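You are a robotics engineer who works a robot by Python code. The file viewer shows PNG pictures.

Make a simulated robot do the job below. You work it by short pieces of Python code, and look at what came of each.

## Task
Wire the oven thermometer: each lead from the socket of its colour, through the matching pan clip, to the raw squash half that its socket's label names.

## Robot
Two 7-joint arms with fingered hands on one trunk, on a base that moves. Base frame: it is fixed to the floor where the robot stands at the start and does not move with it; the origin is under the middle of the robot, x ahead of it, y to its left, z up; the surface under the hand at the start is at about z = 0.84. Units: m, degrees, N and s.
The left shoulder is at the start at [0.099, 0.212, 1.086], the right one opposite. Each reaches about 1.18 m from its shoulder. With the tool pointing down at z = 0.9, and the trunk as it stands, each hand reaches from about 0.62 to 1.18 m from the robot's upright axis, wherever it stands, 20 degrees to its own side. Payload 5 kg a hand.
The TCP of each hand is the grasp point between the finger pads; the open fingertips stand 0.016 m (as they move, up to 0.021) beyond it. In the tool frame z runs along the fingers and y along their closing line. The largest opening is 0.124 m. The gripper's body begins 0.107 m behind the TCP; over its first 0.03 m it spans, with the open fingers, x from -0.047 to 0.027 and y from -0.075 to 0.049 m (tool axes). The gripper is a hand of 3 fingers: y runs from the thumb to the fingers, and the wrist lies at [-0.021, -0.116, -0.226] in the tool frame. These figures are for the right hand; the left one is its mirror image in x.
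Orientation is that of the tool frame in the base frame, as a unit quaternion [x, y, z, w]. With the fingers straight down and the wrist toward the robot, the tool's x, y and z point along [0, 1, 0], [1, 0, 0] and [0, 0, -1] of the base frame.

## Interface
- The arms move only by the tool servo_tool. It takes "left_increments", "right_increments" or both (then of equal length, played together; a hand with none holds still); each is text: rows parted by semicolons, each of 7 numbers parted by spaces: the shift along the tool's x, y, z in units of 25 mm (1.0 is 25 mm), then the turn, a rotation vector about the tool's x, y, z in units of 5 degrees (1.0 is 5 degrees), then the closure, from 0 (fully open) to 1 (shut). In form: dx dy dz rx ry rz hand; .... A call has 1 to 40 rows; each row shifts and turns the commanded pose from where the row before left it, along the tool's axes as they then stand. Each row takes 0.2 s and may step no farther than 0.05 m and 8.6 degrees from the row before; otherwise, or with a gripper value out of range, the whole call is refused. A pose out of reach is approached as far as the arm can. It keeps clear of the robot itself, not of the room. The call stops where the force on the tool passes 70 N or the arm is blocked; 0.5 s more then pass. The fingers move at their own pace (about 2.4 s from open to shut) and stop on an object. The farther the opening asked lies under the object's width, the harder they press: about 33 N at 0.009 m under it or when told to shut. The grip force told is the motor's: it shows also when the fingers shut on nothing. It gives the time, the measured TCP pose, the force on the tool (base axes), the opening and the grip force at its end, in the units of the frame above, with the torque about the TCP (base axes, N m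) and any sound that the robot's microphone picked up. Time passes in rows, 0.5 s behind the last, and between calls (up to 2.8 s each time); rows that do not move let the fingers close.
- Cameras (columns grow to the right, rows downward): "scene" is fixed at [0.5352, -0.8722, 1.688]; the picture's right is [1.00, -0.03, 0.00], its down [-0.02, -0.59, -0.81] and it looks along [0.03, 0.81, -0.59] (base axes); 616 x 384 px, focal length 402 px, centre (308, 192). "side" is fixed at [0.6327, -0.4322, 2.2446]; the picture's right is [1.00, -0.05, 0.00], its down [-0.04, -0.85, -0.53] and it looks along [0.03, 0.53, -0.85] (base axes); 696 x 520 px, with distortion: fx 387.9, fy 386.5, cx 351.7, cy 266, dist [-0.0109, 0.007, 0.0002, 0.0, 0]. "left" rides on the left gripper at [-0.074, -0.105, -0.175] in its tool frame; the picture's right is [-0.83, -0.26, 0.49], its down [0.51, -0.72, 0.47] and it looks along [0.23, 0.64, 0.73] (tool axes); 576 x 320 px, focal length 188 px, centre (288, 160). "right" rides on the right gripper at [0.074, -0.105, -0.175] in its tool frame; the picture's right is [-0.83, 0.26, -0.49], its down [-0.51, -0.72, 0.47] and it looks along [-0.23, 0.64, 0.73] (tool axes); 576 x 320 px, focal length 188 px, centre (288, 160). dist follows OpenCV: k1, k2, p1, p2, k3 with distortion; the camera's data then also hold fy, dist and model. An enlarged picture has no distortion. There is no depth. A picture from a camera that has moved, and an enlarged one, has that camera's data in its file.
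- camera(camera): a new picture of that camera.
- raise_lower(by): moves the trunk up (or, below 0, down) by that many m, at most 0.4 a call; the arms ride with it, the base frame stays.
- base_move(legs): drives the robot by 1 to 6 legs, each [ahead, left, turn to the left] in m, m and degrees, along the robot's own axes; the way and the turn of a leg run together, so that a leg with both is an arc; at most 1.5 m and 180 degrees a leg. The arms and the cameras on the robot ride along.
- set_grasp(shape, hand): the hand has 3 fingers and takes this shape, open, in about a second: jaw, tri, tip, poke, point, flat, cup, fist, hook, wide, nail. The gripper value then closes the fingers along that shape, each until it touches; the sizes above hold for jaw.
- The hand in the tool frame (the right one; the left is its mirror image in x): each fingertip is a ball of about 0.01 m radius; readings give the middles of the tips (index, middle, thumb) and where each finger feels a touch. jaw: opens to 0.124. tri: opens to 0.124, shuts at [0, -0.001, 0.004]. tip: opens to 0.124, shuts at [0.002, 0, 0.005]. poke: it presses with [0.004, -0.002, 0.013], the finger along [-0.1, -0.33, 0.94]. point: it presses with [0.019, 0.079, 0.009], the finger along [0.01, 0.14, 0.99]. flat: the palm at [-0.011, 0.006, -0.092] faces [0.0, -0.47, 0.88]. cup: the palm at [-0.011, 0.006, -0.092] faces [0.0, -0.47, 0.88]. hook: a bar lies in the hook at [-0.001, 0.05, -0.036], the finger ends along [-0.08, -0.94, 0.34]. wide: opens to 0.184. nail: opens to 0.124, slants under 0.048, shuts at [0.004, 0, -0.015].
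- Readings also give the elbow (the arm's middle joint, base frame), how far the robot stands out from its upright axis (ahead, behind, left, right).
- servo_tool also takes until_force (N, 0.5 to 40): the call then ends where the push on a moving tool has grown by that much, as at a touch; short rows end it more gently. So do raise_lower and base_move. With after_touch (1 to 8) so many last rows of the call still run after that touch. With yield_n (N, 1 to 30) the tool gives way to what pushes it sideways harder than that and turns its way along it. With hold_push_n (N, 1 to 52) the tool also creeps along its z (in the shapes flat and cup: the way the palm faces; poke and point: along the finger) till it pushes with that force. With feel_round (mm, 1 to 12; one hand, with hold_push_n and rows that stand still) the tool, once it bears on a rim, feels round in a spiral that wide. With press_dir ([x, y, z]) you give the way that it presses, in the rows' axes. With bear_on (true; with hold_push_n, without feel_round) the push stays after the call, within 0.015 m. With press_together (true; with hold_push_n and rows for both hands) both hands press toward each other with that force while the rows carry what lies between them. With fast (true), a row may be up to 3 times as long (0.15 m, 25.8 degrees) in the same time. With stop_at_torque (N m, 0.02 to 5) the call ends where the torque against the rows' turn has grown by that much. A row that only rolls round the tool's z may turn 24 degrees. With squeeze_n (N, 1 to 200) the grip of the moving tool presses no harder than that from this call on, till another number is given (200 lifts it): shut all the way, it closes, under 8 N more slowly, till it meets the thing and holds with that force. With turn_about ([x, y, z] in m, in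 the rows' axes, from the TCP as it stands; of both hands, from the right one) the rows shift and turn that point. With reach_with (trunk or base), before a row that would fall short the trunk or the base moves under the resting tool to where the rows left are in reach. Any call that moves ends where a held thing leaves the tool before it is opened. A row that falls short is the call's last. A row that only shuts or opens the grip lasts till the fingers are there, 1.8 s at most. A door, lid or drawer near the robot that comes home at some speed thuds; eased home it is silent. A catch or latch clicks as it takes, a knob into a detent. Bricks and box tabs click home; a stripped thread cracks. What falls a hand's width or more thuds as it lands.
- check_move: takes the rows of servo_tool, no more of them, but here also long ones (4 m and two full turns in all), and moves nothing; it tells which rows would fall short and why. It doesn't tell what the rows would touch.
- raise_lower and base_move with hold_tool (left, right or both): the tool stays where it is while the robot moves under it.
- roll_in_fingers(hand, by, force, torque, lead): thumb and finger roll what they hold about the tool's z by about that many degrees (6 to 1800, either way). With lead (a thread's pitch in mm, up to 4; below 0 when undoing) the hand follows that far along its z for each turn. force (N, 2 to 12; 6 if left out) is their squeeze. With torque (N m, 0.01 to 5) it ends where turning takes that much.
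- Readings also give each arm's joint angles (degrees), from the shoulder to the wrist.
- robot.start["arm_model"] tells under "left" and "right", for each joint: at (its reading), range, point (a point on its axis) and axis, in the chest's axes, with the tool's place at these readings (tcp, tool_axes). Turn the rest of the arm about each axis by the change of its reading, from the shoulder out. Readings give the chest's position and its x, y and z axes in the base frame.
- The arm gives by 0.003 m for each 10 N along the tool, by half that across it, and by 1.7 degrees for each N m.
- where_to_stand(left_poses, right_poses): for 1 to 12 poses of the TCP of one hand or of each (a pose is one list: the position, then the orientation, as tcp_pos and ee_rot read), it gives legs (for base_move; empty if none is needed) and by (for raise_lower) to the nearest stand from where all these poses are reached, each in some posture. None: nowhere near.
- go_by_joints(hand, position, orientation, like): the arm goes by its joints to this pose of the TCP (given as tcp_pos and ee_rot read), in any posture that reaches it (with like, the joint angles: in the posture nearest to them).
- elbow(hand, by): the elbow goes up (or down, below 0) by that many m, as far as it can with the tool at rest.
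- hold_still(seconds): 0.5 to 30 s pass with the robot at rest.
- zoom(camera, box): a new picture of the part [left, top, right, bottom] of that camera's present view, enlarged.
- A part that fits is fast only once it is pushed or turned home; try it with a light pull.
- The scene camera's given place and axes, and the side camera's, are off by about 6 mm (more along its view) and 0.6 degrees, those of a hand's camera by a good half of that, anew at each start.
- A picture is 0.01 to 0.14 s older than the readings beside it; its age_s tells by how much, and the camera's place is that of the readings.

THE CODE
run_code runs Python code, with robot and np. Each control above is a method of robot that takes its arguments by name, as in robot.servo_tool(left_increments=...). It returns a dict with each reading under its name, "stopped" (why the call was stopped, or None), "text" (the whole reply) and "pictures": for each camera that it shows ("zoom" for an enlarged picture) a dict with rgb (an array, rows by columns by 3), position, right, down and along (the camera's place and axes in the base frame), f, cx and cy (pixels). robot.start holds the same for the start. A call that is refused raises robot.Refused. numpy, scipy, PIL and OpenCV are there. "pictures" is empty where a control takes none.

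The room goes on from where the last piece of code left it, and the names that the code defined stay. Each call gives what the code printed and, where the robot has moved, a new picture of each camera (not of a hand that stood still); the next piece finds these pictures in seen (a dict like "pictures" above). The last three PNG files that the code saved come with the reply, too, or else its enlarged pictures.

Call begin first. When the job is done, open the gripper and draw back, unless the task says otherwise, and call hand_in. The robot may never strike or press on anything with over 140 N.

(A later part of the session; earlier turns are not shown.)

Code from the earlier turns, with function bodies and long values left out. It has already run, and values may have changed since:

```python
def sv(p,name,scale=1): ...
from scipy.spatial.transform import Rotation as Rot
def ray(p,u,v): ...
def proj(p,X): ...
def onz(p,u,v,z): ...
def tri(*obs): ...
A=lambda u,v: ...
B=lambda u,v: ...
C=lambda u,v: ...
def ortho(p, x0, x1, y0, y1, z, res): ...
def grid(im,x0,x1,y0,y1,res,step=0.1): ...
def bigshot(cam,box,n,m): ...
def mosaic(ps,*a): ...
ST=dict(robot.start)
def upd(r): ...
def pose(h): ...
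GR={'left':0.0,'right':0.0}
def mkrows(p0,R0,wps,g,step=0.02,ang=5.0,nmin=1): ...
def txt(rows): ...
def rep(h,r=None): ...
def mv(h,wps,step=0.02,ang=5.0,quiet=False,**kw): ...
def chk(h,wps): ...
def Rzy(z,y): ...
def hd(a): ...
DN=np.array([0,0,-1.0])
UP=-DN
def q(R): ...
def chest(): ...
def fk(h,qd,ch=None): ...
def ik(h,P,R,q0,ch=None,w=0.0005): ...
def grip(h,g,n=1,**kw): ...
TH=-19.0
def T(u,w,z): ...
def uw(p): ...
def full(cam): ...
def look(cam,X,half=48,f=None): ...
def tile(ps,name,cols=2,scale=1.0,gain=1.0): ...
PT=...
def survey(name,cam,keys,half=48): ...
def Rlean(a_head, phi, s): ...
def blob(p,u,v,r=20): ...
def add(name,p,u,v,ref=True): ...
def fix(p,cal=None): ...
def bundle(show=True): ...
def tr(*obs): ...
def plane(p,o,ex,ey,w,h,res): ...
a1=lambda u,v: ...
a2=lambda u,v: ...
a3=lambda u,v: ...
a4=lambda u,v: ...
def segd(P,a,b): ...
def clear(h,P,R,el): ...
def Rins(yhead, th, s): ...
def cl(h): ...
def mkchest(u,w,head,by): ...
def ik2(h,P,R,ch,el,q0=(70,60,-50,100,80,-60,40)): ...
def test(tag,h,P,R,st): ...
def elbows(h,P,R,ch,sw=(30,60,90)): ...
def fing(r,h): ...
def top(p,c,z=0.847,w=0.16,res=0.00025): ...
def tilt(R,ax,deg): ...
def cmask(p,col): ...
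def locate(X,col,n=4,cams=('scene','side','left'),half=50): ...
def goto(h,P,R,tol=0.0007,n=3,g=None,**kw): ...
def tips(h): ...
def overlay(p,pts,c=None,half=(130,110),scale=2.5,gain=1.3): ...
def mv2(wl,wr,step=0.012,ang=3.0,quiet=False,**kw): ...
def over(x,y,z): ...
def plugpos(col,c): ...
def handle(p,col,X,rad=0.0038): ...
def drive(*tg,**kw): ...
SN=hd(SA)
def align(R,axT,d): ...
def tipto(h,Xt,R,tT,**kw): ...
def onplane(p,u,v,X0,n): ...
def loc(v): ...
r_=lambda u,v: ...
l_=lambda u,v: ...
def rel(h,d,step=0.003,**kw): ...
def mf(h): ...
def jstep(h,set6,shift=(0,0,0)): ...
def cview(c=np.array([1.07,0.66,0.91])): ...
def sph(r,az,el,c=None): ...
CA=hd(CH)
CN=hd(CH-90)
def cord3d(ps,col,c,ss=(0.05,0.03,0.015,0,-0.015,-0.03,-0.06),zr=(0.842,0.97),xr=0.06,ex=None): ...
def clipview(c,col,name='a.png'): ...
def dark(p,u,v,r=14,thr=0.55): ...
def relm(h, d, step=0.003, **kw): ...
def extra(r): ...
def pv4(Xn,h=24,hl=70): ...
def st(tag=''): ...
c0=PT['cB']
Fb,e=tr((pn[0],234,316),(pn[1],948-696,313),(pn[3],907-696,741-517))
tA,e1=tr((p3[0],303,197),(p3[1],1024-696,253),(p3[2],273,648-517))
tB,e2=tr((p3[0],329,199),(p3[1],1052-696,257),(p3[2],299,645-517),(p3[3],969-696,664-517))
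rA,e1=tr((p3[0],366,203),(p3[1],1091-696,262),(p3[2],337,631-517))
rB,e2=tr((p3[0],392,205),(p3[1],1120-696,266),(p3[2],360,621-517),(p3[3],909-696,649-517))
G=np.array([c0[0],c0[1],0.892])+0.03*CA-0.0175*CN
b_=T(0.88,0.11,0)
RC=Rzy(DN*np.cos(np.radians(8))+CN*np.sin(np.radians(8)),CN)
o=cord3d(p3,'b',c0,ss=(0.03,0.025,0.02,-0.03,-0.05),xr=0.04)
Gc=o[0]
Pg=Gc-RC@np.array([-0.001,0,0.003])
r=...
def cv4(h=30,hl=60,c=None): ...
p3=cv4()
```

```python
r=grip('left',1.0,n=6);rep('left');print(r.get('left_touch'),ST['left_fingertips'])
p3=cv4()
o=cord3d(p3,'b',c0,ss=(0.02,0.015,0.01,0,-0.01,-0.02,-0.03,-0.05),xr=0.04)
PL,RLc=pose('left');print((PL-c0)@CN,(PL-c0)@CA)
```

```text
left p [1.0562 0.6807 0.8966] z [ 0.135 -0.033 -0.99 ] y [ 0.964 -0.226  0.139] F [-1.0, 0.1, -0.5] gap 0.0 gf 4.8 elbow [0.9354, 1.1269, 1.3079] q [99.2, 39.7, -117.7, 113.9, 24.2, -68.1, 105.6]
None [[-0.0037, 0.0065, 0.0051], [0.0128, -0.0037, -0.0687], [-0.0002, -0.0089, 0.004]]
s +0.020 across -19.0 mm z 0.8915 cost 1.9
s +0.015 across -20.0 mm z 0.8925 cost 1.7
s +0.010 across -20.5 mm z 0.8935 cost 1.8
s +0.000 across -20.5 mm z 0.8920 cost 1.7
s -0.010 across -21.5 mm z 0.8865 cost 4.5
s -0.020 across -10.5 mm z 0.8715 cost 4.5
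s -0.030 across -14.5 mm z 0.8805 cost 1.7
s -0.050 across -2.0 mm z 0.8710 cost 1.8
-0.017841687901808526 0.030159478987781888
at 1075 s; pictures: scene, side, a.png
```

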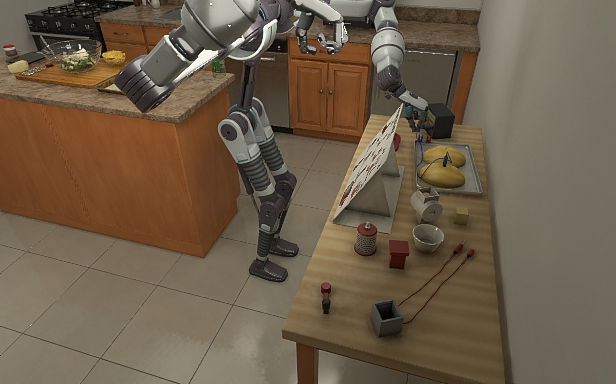

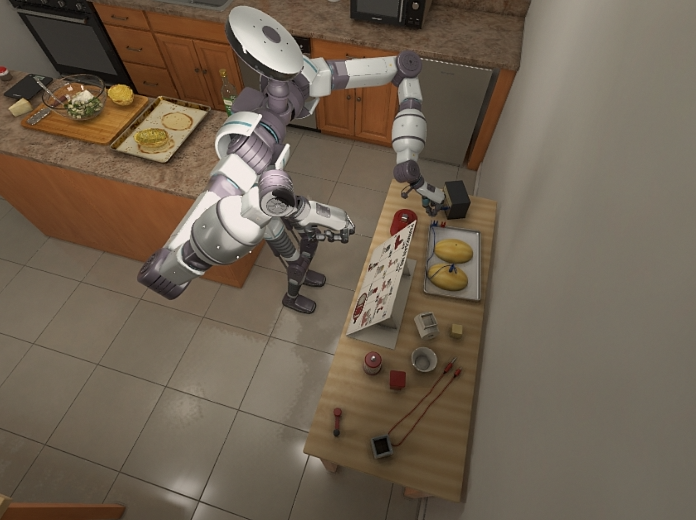

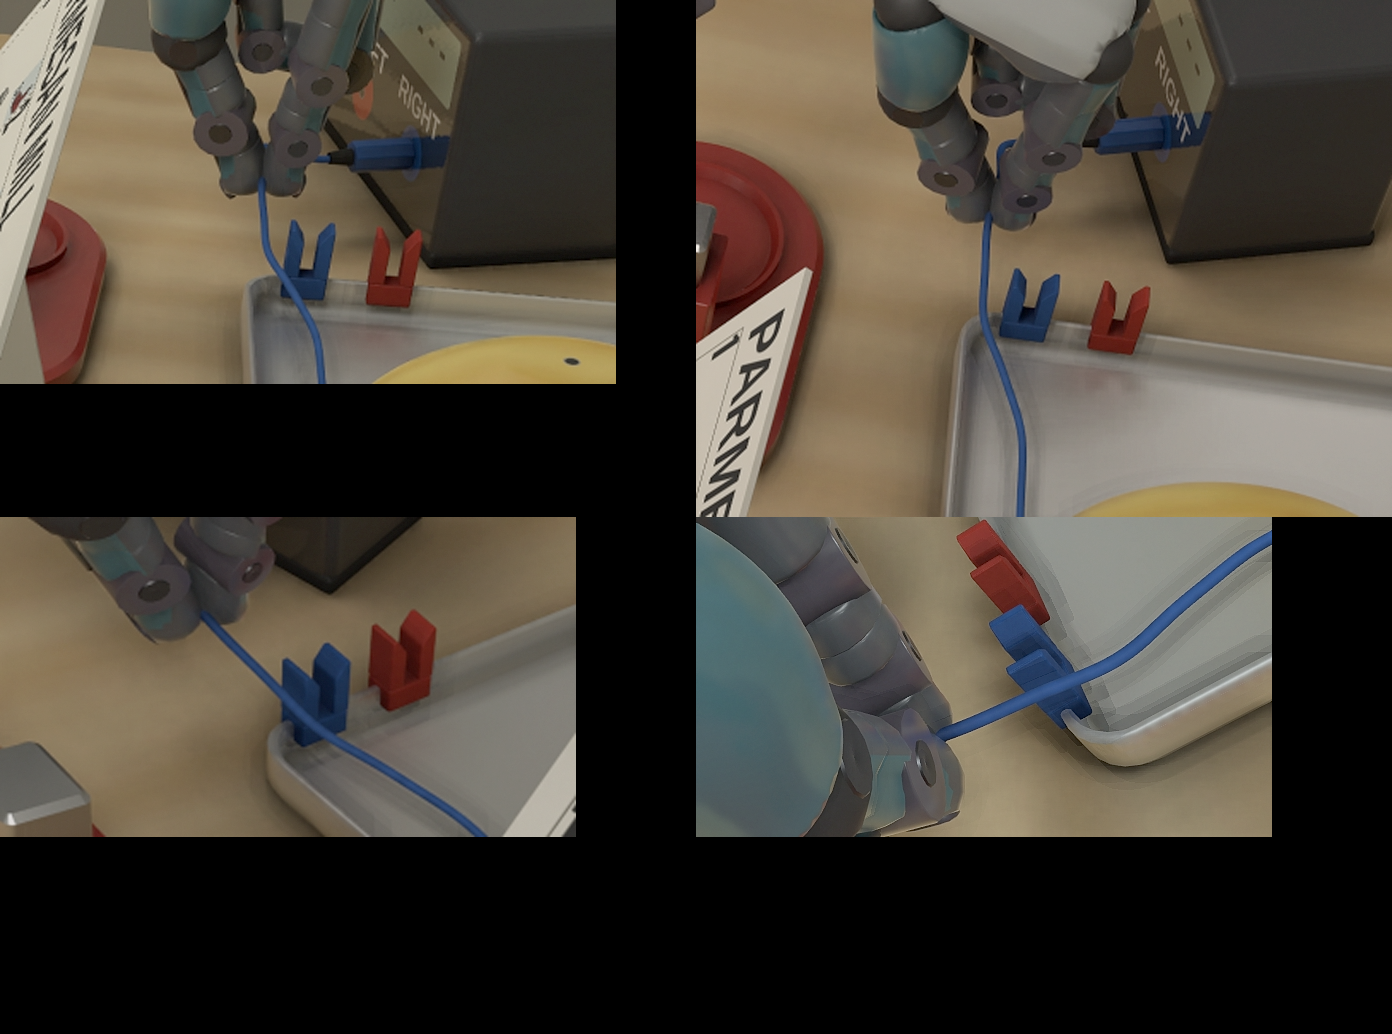

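```python
r=relm('left',UP*0.003,step=0.003)
r=relm('left',CN*0.020-CA*0.002,step=0.002,until_force=3);print(r['stopped'],mf('left'))
p3=cv4()
o=cord3d(p3,'b',c0,ss=(0.015,0.01,0,-0.01,-0.02,-0.03,-0.05),xr=0.03,zr=(0.87,0.92))
```

```text
None [-0.1  0.   0. ]
s +0.015 across -0.5 mm z 0.8950 cost 0.8
s +0.010 across -1.0 mm z 0.8945 cost 0.9
s +0.000 across -1.5 mm z 0.8910 cost 1.7
s -0.010 across -3.0 mm z 0.8945 cost 4.6
s -0.020 across +3.0 mm z 0.8740 cost 5.3
s -0.030 across -1.5 mm z 0.8810 cost 3.0
s -0.050 across +6.0 mm z 0.8715 cost 0.9
at 1079 s; pictures: scene, left, side, a.png
```

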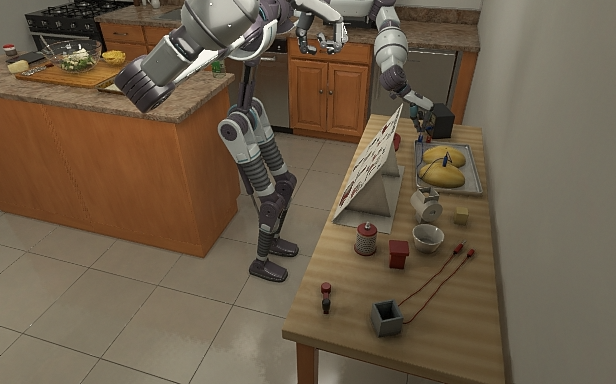

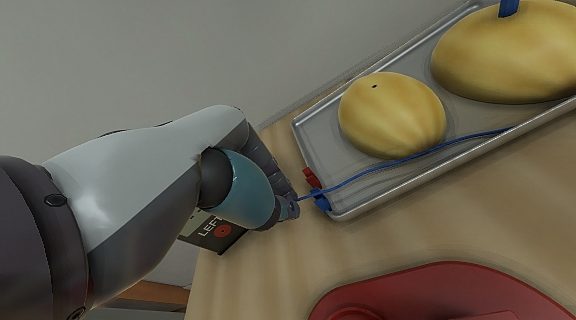

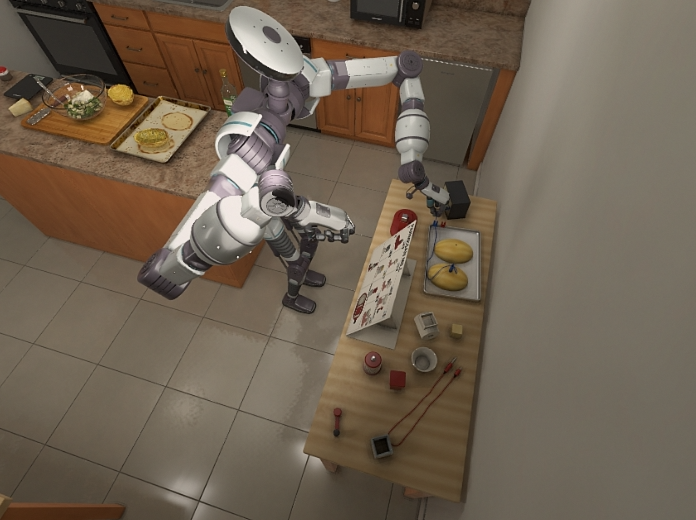

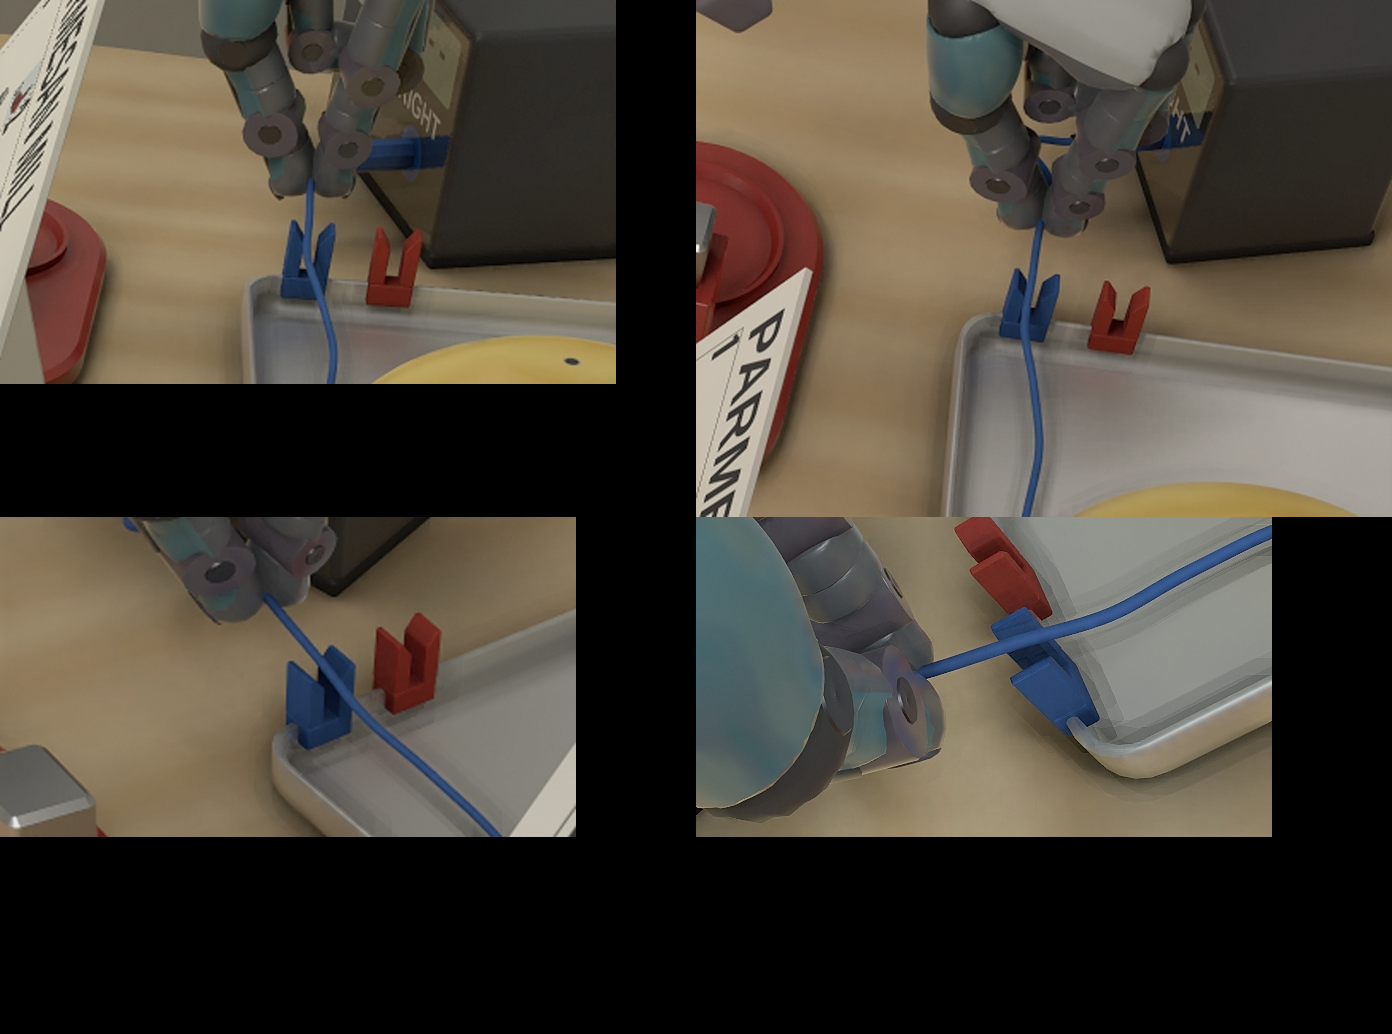

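```python
r=relm('left',CN*0.001-UP*0.014,step=0.002,until_force=3);print(r['stopped'],mf('left'))
r=relm('left',-UP*0.014,step=0.002,until_force=3);print(r['stopped'],mf('left'));rep('left')
p3=cv4()
o=cord3d(p3,'b',c0,ss=(0.015,0.01,-0.02,-0.03,-0.05),xr=0.03,zr=(0.84,0.9))
```

```text
None [-0.49 -0.34  0.18]
None [-0.02 -0.07  0.25]
left p [1.0761 0.6752 0.8711] z [ 0.135 -0.033 -0.99 ] y [ 0.964 -0.226  0.139] F [-0.8, 1.2, -0.7] gap 0.0 gf 5.0 elbow [0.9374, 1.1155, 1.2952] q [97.6, 38.0, -118.1, 109.2, 23.3, -65.2, 105.6]
s +0.015 across -2.0 mm z 0.8730 cost 3.7
s +0.010 across -6.0 mm z 0.8760 cost 2.5
s -0.020 across +3.0 mm z 0.8555 cost 2.4
s -0.030 across +1.5 mm z 0.8595 cost 1.0
s -0.050 across +6.0 mm z 0.8570 cost 0.8
at 1085 s; pictures: scene, left, side, a.png
```

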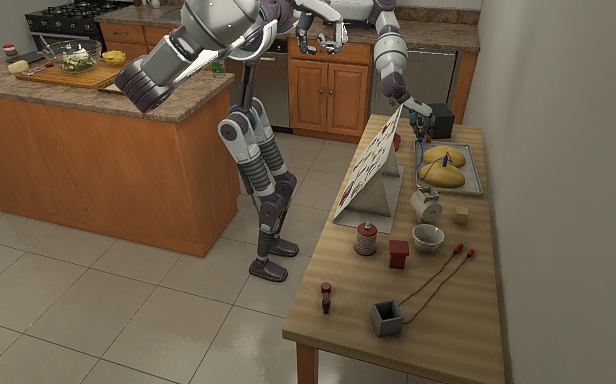

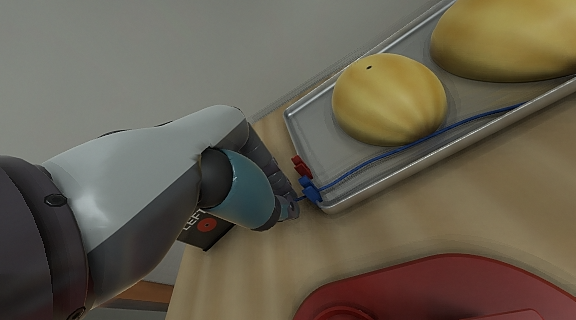

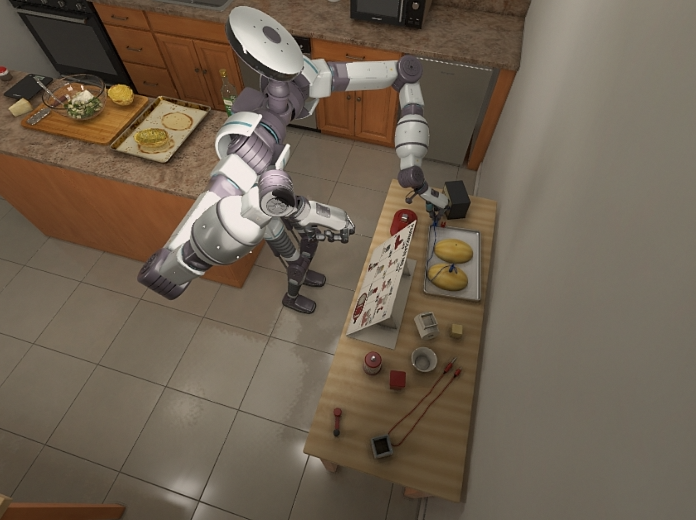

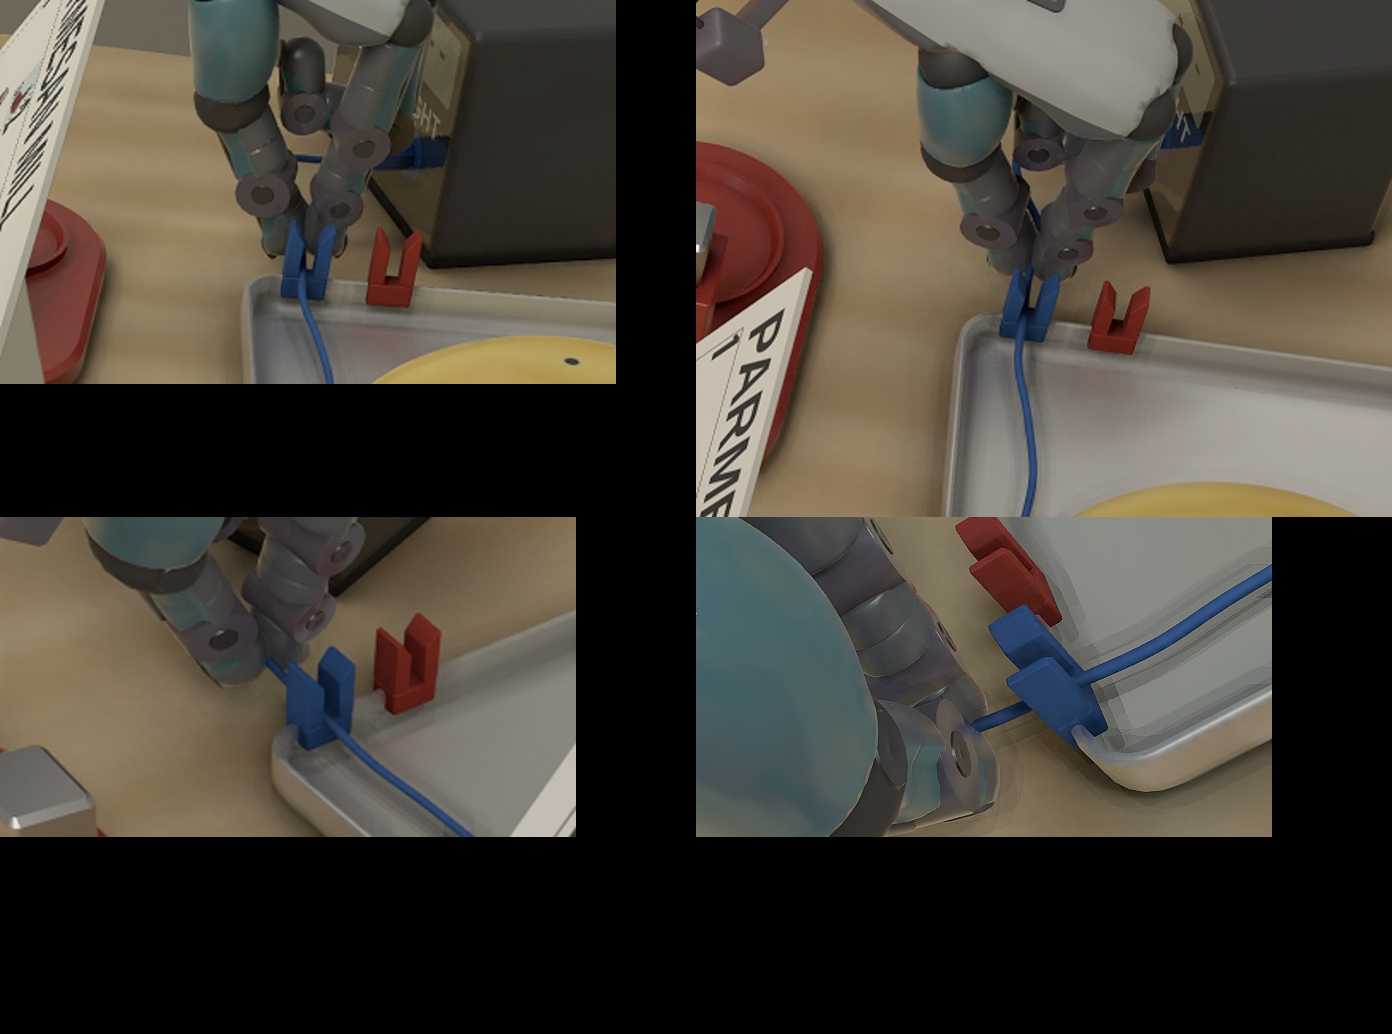

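```python
r=relm('left',-UP*0.005,step=0.001,until_force=3);print(r['stopped'],mf('left'))
for g in (0.95,0.9,0.85): r=grip('left',g,n=2)
upd(robot.hold_still(seconds=2))
p3=cv4()
o=cord3d(p3,'b',c0,ss=(0.015,0.01,-0.02,-0.03,-0.05),xr=0.03,zr=(0.84,0.9))
```

```text
None [ 0.33 -0.17  0.38]
s +0.015 across +2.5 mm z 0.8725 cost 0.8
s +0.010 across +2.0 mm z 0.8720 cost 1.0
s -0.020 across +4.0 mm z 0.8555 cost 2.3
s -0.030 across +2.5 mm z 0.8595 cost 0.9
s -0.050 across +5.5 mm z 0.8580 cost 0.9
at 1092 s; pictures: scene, left, side, a.png
```

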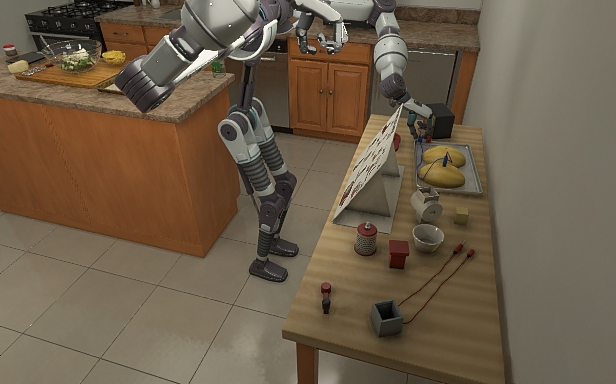

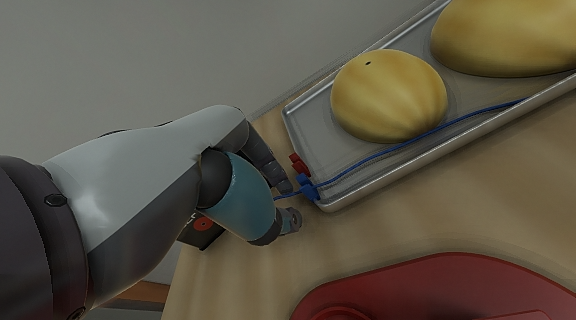

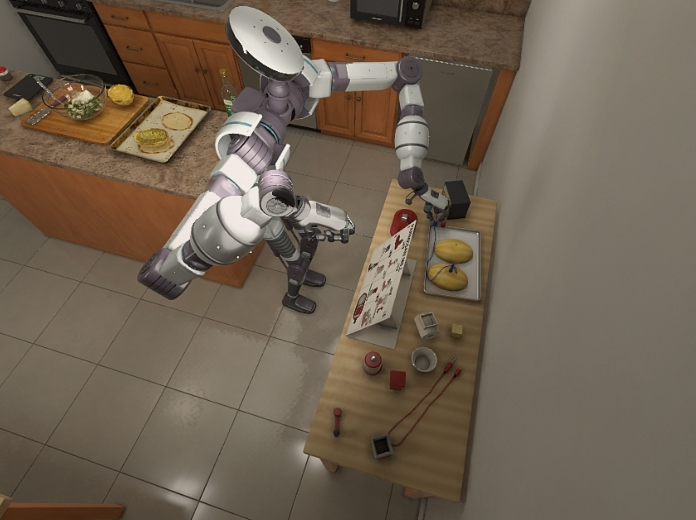

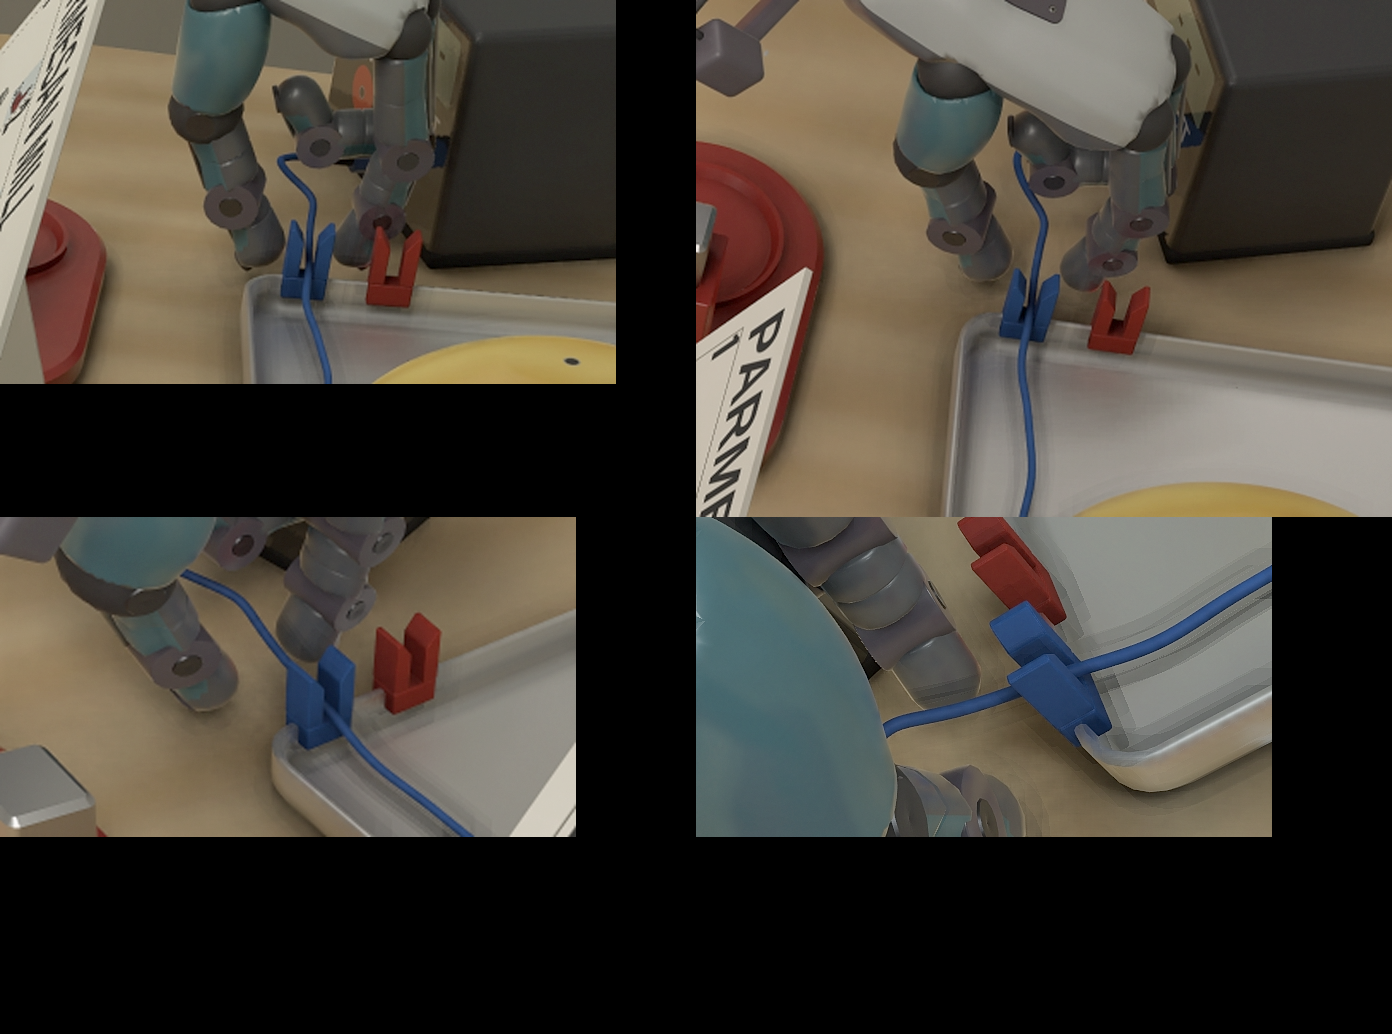

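```python
r=relm('left',UP*0.05-CN*0.003,step=0.004,until_force=3);print(r['stopped'])
PL,RLc=pose('left')
mv('left',[(PL+UP*0.05-CN*0.04+CA*0.06,RC)],step=0.01)
upd(robot.hold_still(seconds=5))
p3=cv4(30,70)
o=cord3d(p3,'b',c0,ss=(0.015,0.01,-0.02,-0.03,-0.05),xr=0.03,zr=(0.84,0.9))
ps=[look(c,PT['sR'],h) for c,h in(('scene',20),('side',20),('right',16),('left',50))]
tile(ps,'b.png',2,1.0,1.3)
```

```text
None
left p [1.0474 0.7437 0.9644] z [ 0.135 -0.033 -0.99 ] y [ 0.964 -0.226  0.139] F [0.7, 0.2, -0.3] gap 0.0169 gf 0.1 elbow [0.9108, 1.2033, 1.3486] q [106.3, 49.5, -118.1, 123.2, 27.7, -68.4, 100.9]
s +0.015 across +2.5 mm z 0.8725 cost 0.8
s +0.010 across +2.0 mm z 0.8720 cost 0.9
s -0.020 across +4.0 mm z 0.8555 cost 2.2
s -0.030 across +2.5 mm z 0.8595 cost 0.8
s -0.050 across +6.0 mm z 0.8575 cost 0.8
at 1102 s; pictures: scene, left, side, a.png, b.png
```

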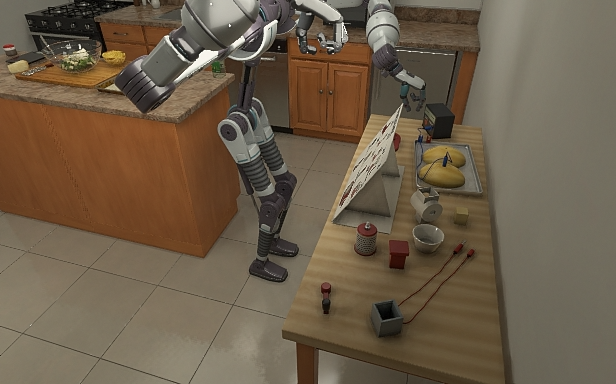

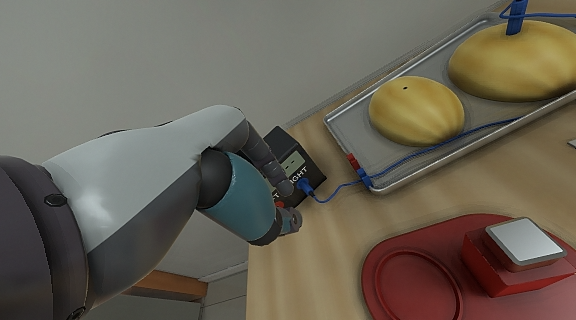

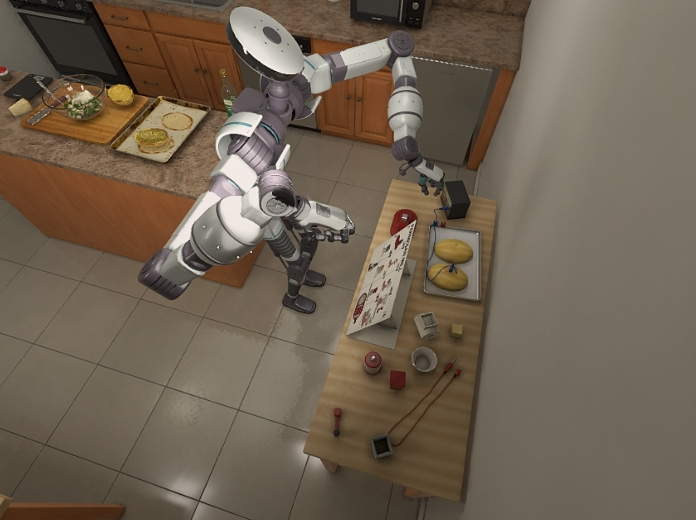

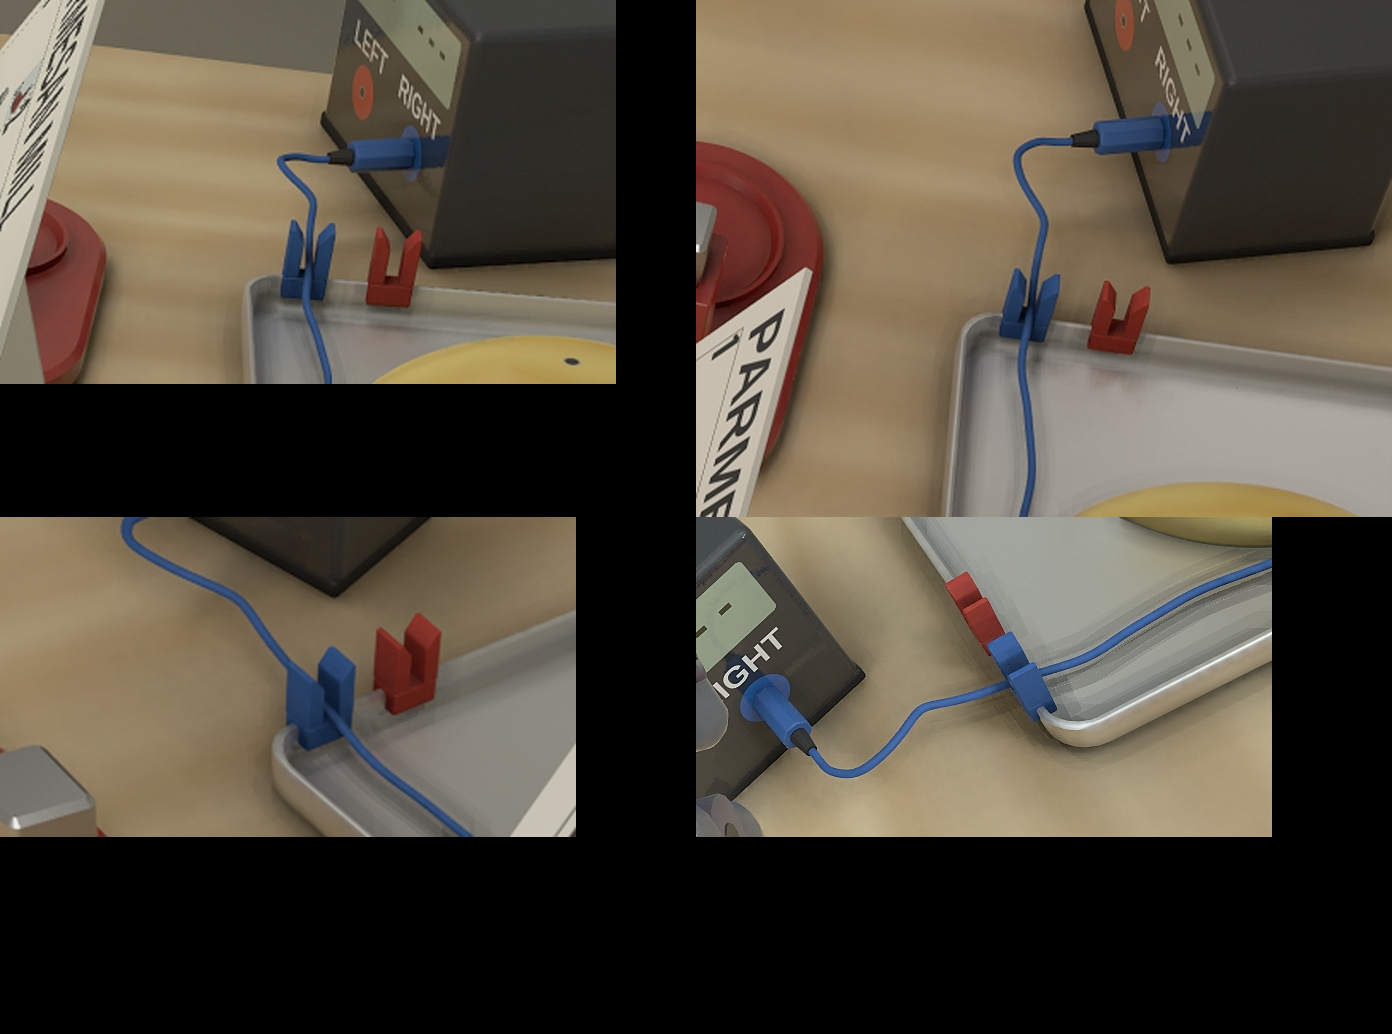

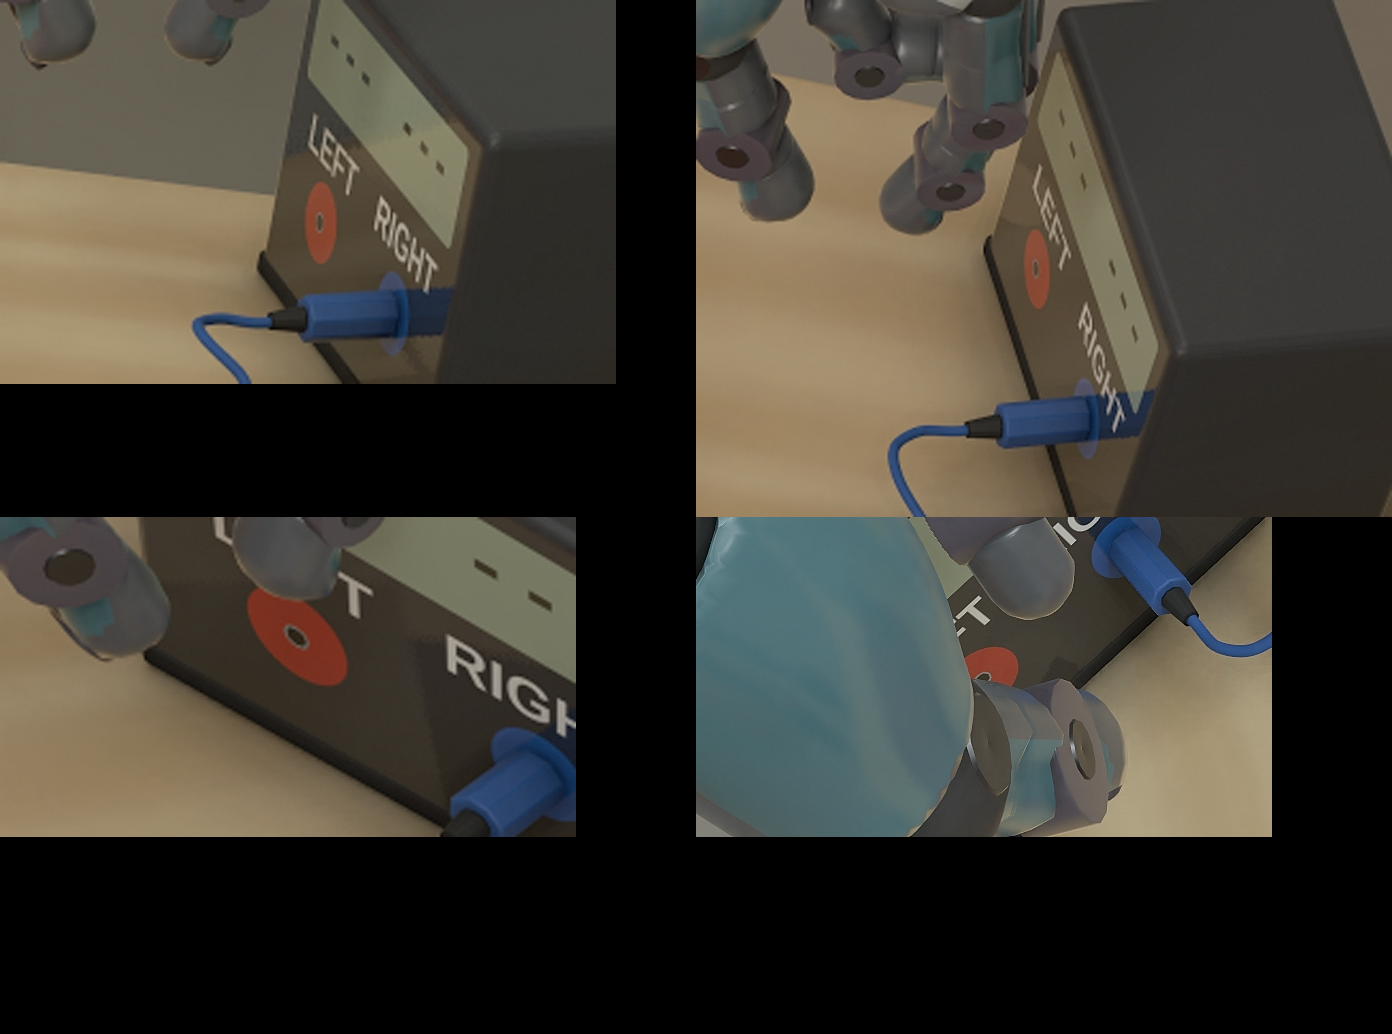

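```python
S_,e=tr((ps[0],320,222),(ps[1],1036-696,268),(ps[2],296,636-517),(ps[3],984-696,679-517));print(S_,e,S_-PT['sR'])
PT['sR_old']=PT['sR'].copy();PT['sR']=S_
RS=Rlean(2.6,6,1)
RS2=Rot.from_rotvec(SN*np.radians(-20)).as_matrix()@RS;print(RS2[:,1],RS2[:,2])
for R_,nm in((RS,'0'),(RS2,'20')):
    P_=S_-R_@np.array([0.034,-0.004,-0.007])
    for st_ in [(1.2,0.2,-30,0.26),(1.35,0.2,-35,0.26),(1.45,0.25,-45,0.26)]:
        test(nm,'right',P_,R_,st_)
mv('left',[(np.array([1.0,0.78,1.15]),RC),(T(1.15,0.66,1.38),Rzy(DN,hd(TH-15)))],step=0.025)
```

```text
[1.128  0.7825 0.8763] [0.1 0.5 1.  0.4] [ 0.0022 -0.0022  0.001 ]
[ 0.0426 -0.9387  0.342 ] [ 0.1199 -0.3351 -0.9345]
0 (1.2, 0.2, -30, 0.26) D 0.61 [ 107.   10. -129.  107.   63.  -85.  164.] err 0.000 margin 8 el [0.84 0.64 1.36] clear [0.192 0.265]
0 (1.2, 0.2, -30, 0.26) D 0.61 [  86.   21. -104.  107.   45. -105.  149.] err 0.000 margin 10 el [0.77 0.59 1.21] clear [0.089 0.265]
0 (1.35, 0.2, -35, 0.26) D 0.59 [ 108.   22. -131.  109.   54.  -81.  154.] err 0.000 margin 16 el [0.87 0.56 1.36] clear [0.224 0.265]
0 (1.35, 0.2, -35, 0.26) D 0.59 [  84.   32. -100.  109.   38.  -99.  136.] err 0.000 margin 16 el [0.81 0.48 1.21] clear [0.171 0.265]
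0 (1.45, 0.25, -45, 0.26) D 0.58 [ 108.   25. -131.  110.   48.  -76.  146.] err 0.000 margin 16 el [0.9  0.5  1.36] clear [0.255 0.265]
0 (1.45, 0.25, -45, 0.26) D 0.58 [  83.   35. -100.  110.   34.  -93.  127.] err 0.000 margin 22 el [0.86 0.42 1.2 ] clear [0.226 0.265]
20 (1.2, 0.2, -30, 0.26) D 0.63 [ 103.    2. -131.  102.   59. -104.  168.] err 0.000 margin 4 el [0.91 0.66 1.32] clear [0.203 0.279]
20 (1.2, 0.2, -30, 0.26) D 0.63 [  83.   13. -108.  102.   34. -122.  150.] err 0.000 margin -7 el [0.83 0.6  1.18] clear [0.084 0.279]
20 (1.35, 0.2, -35, 0.26) D 0.61 [ 103.   15. -132.  107.   46. -100.  160.] err 0.000 margin 12 el [0.92 0.59 1.33] clear [0.23  0.279]
20 (1.35, 0.2, -35, 0.26) D 0.61 [  82.   26. -105.  107.   22. -114.  138.] err 0.000 margin 1 el [0.86 0.51 1.18] clear [0.166 0.279]
20 (1.45, 0.25, -45, 0.26) D 0.58 [ 103.   18. -133.  110.   36.  -96.  154.] err 0.000 margin 14 el [0.94 0.54 1.33] clear [0.258 0.279]
20 (1.45, 0.25, -45, 0.26) D 0.58 [  81.   30. -105.  110.   15. -108.  130.] err 0.000 margin 7 el [0.89 0.45 1.18] clear [0.226 0.279]
left p [0.9984 0.8712 1.3798] z [ 0.001 -0.006 -1.   ] y [ 0.83  -0.558  0.004] F [-0.5, 0.7, -0.6] gap 0.0169 gf 0.0 elbow [0.768, 1.3499, 1.4687] q [140.5, 70.2, -98.5, 123.1, 92.2, -76.5, 40.1]
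at 1107 s; pictures: scene, left, side
```

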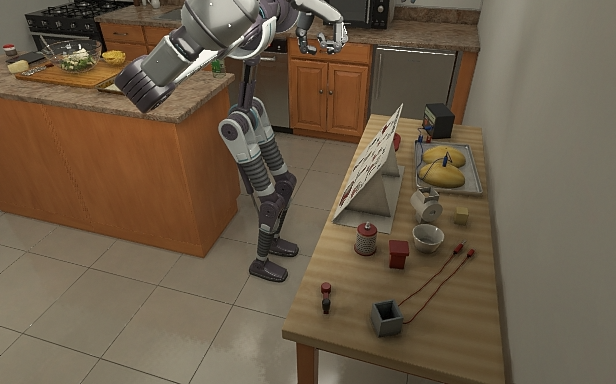

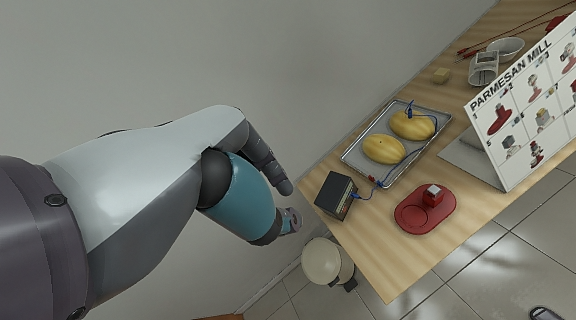

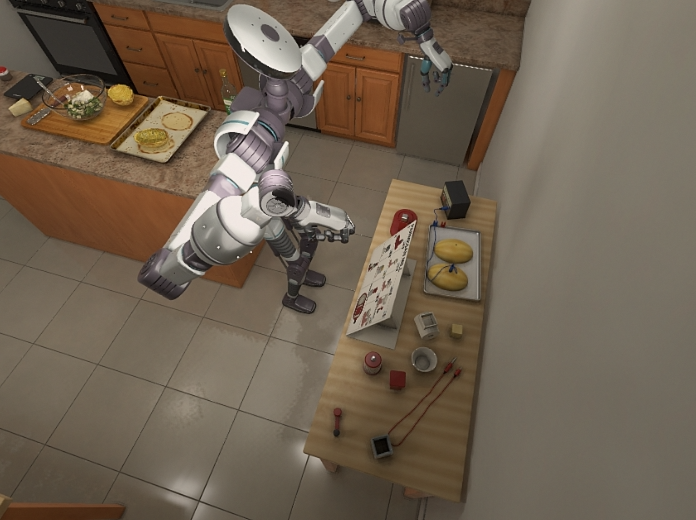

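```python
b1=T(0.5,0.13,0);b2=T(0.25,0.14,0)
drive((b1[0],b1[1],-19),(b2[0],b2[1],-30))
r=upd(robot.raise_lower(by=-0.06));print(ST['chest position'],ST['trunk travel left (down, up)'])
rep('left');rep('right')
Rp=Rlean(46,6,1)
Pv=np.array([1.01,-0.02,1.0])
print(chk('right',[(np.array([0.85,-0.15,1.25]),Rp),(Pv,Rp),(np.array([1.04,-0.03,0.84]),Rp)])['text'])
test('plug','right',np.array([1.04,-0.03,0.84]),Rp,(0.25,0.14,-30,0.2))
```

```text
[0.2137, 0.1914, -29.9] None [0.613, 0.26, 0.734, 0.762]
[0.2497, 0.1716, 1.2947] [-0.478, 0.085]
left p [0.8317 0.151  1.3197] z [ 0.003 -0.003 -1.   ] y [ 0.709 -0.705  0.004] F [-0.1, 0.4, 0.9] gap 0.0169 gf 0.0 elbow [0.7669, 0.6113, 1.2934] q [108.2, 66.5, -45.3, 126.4, 86.7, -96.7, 41.4]
right p [ 0.3234 -0.4233  1.2999] z [-0.003  0.    -1.   ] y [ 0.983 -0.186 -0.003] F [0.3, 0.1, 1.3] gap 0.0269 gf 0.1 elbow [-0.1971, -0.327, 1.3641] q [94.7, 114.6, -42.1, 127.9, 115.1, -72.3, 2.0]
every row is in reach
right fingertips at the last pose, as now bent (base frame): [[1.055, -0.041, 0.858], [1.019, -0.038, 0.898], [1.021, -0.011, 0.859]]
plug (0.25, 0.14, -30, 0.2) D 0.80 [ 115.   -5. -124.   69.   61.  -58.  109.] err 0.000 margin 18 el [0.01 0.64 1.28] clear [0.063 0.025]
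plug (0.25, 0.14, -30, 0.2) D 0.80 [100.   1. -99.  69.  42. -71.  97.] err 0.000 margin 24 el [-0.03  0.62  1.17] clear [0.067 0.025]
at 1115 s; pictures: scene, right, left, side
```

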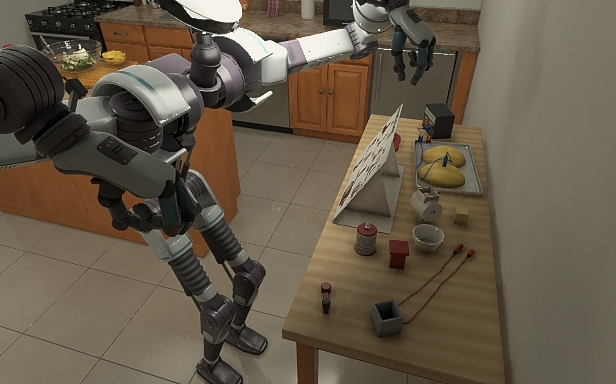

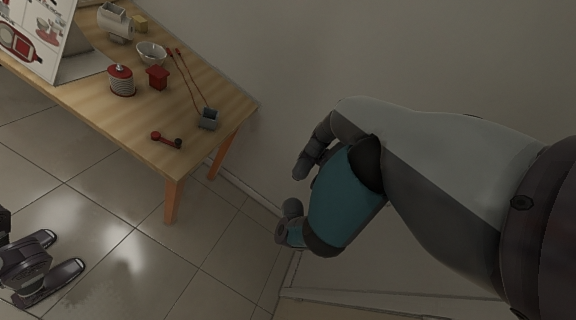

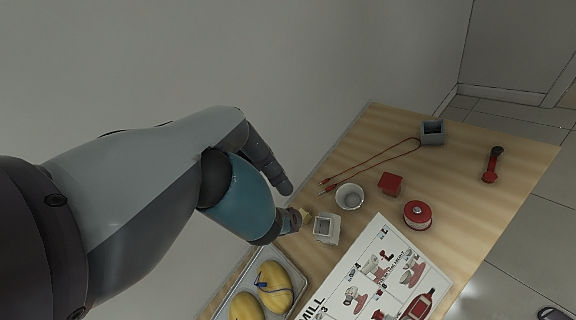

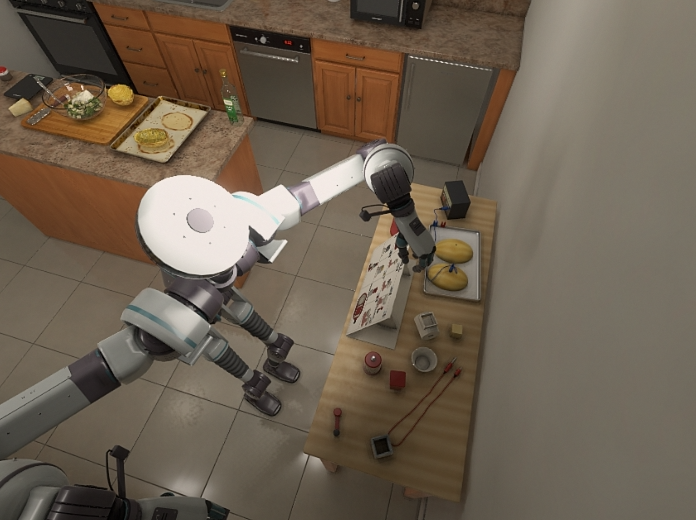

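```python
mv('left',[(T(0.58,0.74,1.36),Rzy(DN,hd(-45)))],step=0.02);cl('left')
mv('right',[(np.array([0.6,-0.35,1.25]),Rzy(DN,hd(-25))),(np.array([0.88,-0.17,1.12]),Rp)],step=0.025,ang=4);cl('right')
print(robot.elbow(hand='right',by=0.1)['text'][:50]);upd(robot.hold_still(seconds=0.5))
mv('right',[(np.array([0.985,-0.06,0.98]),Rp)],step=0.015,ang=4);cl('right')
Xc=np.array([1.0,-0.03,0.847])
pr=[look('scene',Xc,40),look('side',Xc,40),look('right',Xc,90),look('left',Xc,40)]
tp=[top(p,Xc,w=0.24,res=0.0004) for p in pr]
tile([t[0] for t in tp],'a.png',2)
```

```text
left p [0.8856 0.3086 1.3615] z [ 0.004  0.002 -1.   ] y [ 0.709 -0.705  0.002] F [0.3, -0.6, 0.1] gap 0.0169 gf 0.0 elbow [0.6774, 0.7176, 1.3049] q [105.9, 82.9, -40.0, 117.0, 96.5, -94.0, 20.4]
left card/wall clearance [0.293 0.279]
right p [ 0.8796 -0.1686  1.1225] z [ 0.071  0.069 -0.995] y [ 0.717 -0.697  0.003] F [-0.6, 0.2, -0.4] gap 0.0269 gf 0.1 elbow [0.454, -0.3763, 1.1616] q [93.9, 23.6, -59.7, 105.2, 39.4, -104.9, 76.9]
right card/wall clearance [0.22  0.132]
clock: 1125.3
left_tcp_pos: [0.8853, 0.3086, 1.361
right p [ 0.9859 -0.0603  0.9773] z [ 0.075  0.075 -0.994] y [ 0.716 -0.698  0.001] F [-0.1, 0.0, 0.5] gap 0.0269 gf 0.0 elbow [0.5364, -0.302, 1.193] q [100.7, 11.2, -85.3, 87.0, 41.2, -86.3, 92.3]
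right card/wall clearance [0.105 0.067]
at 1129 s; pictures: scene, right, left, side, a.png
```

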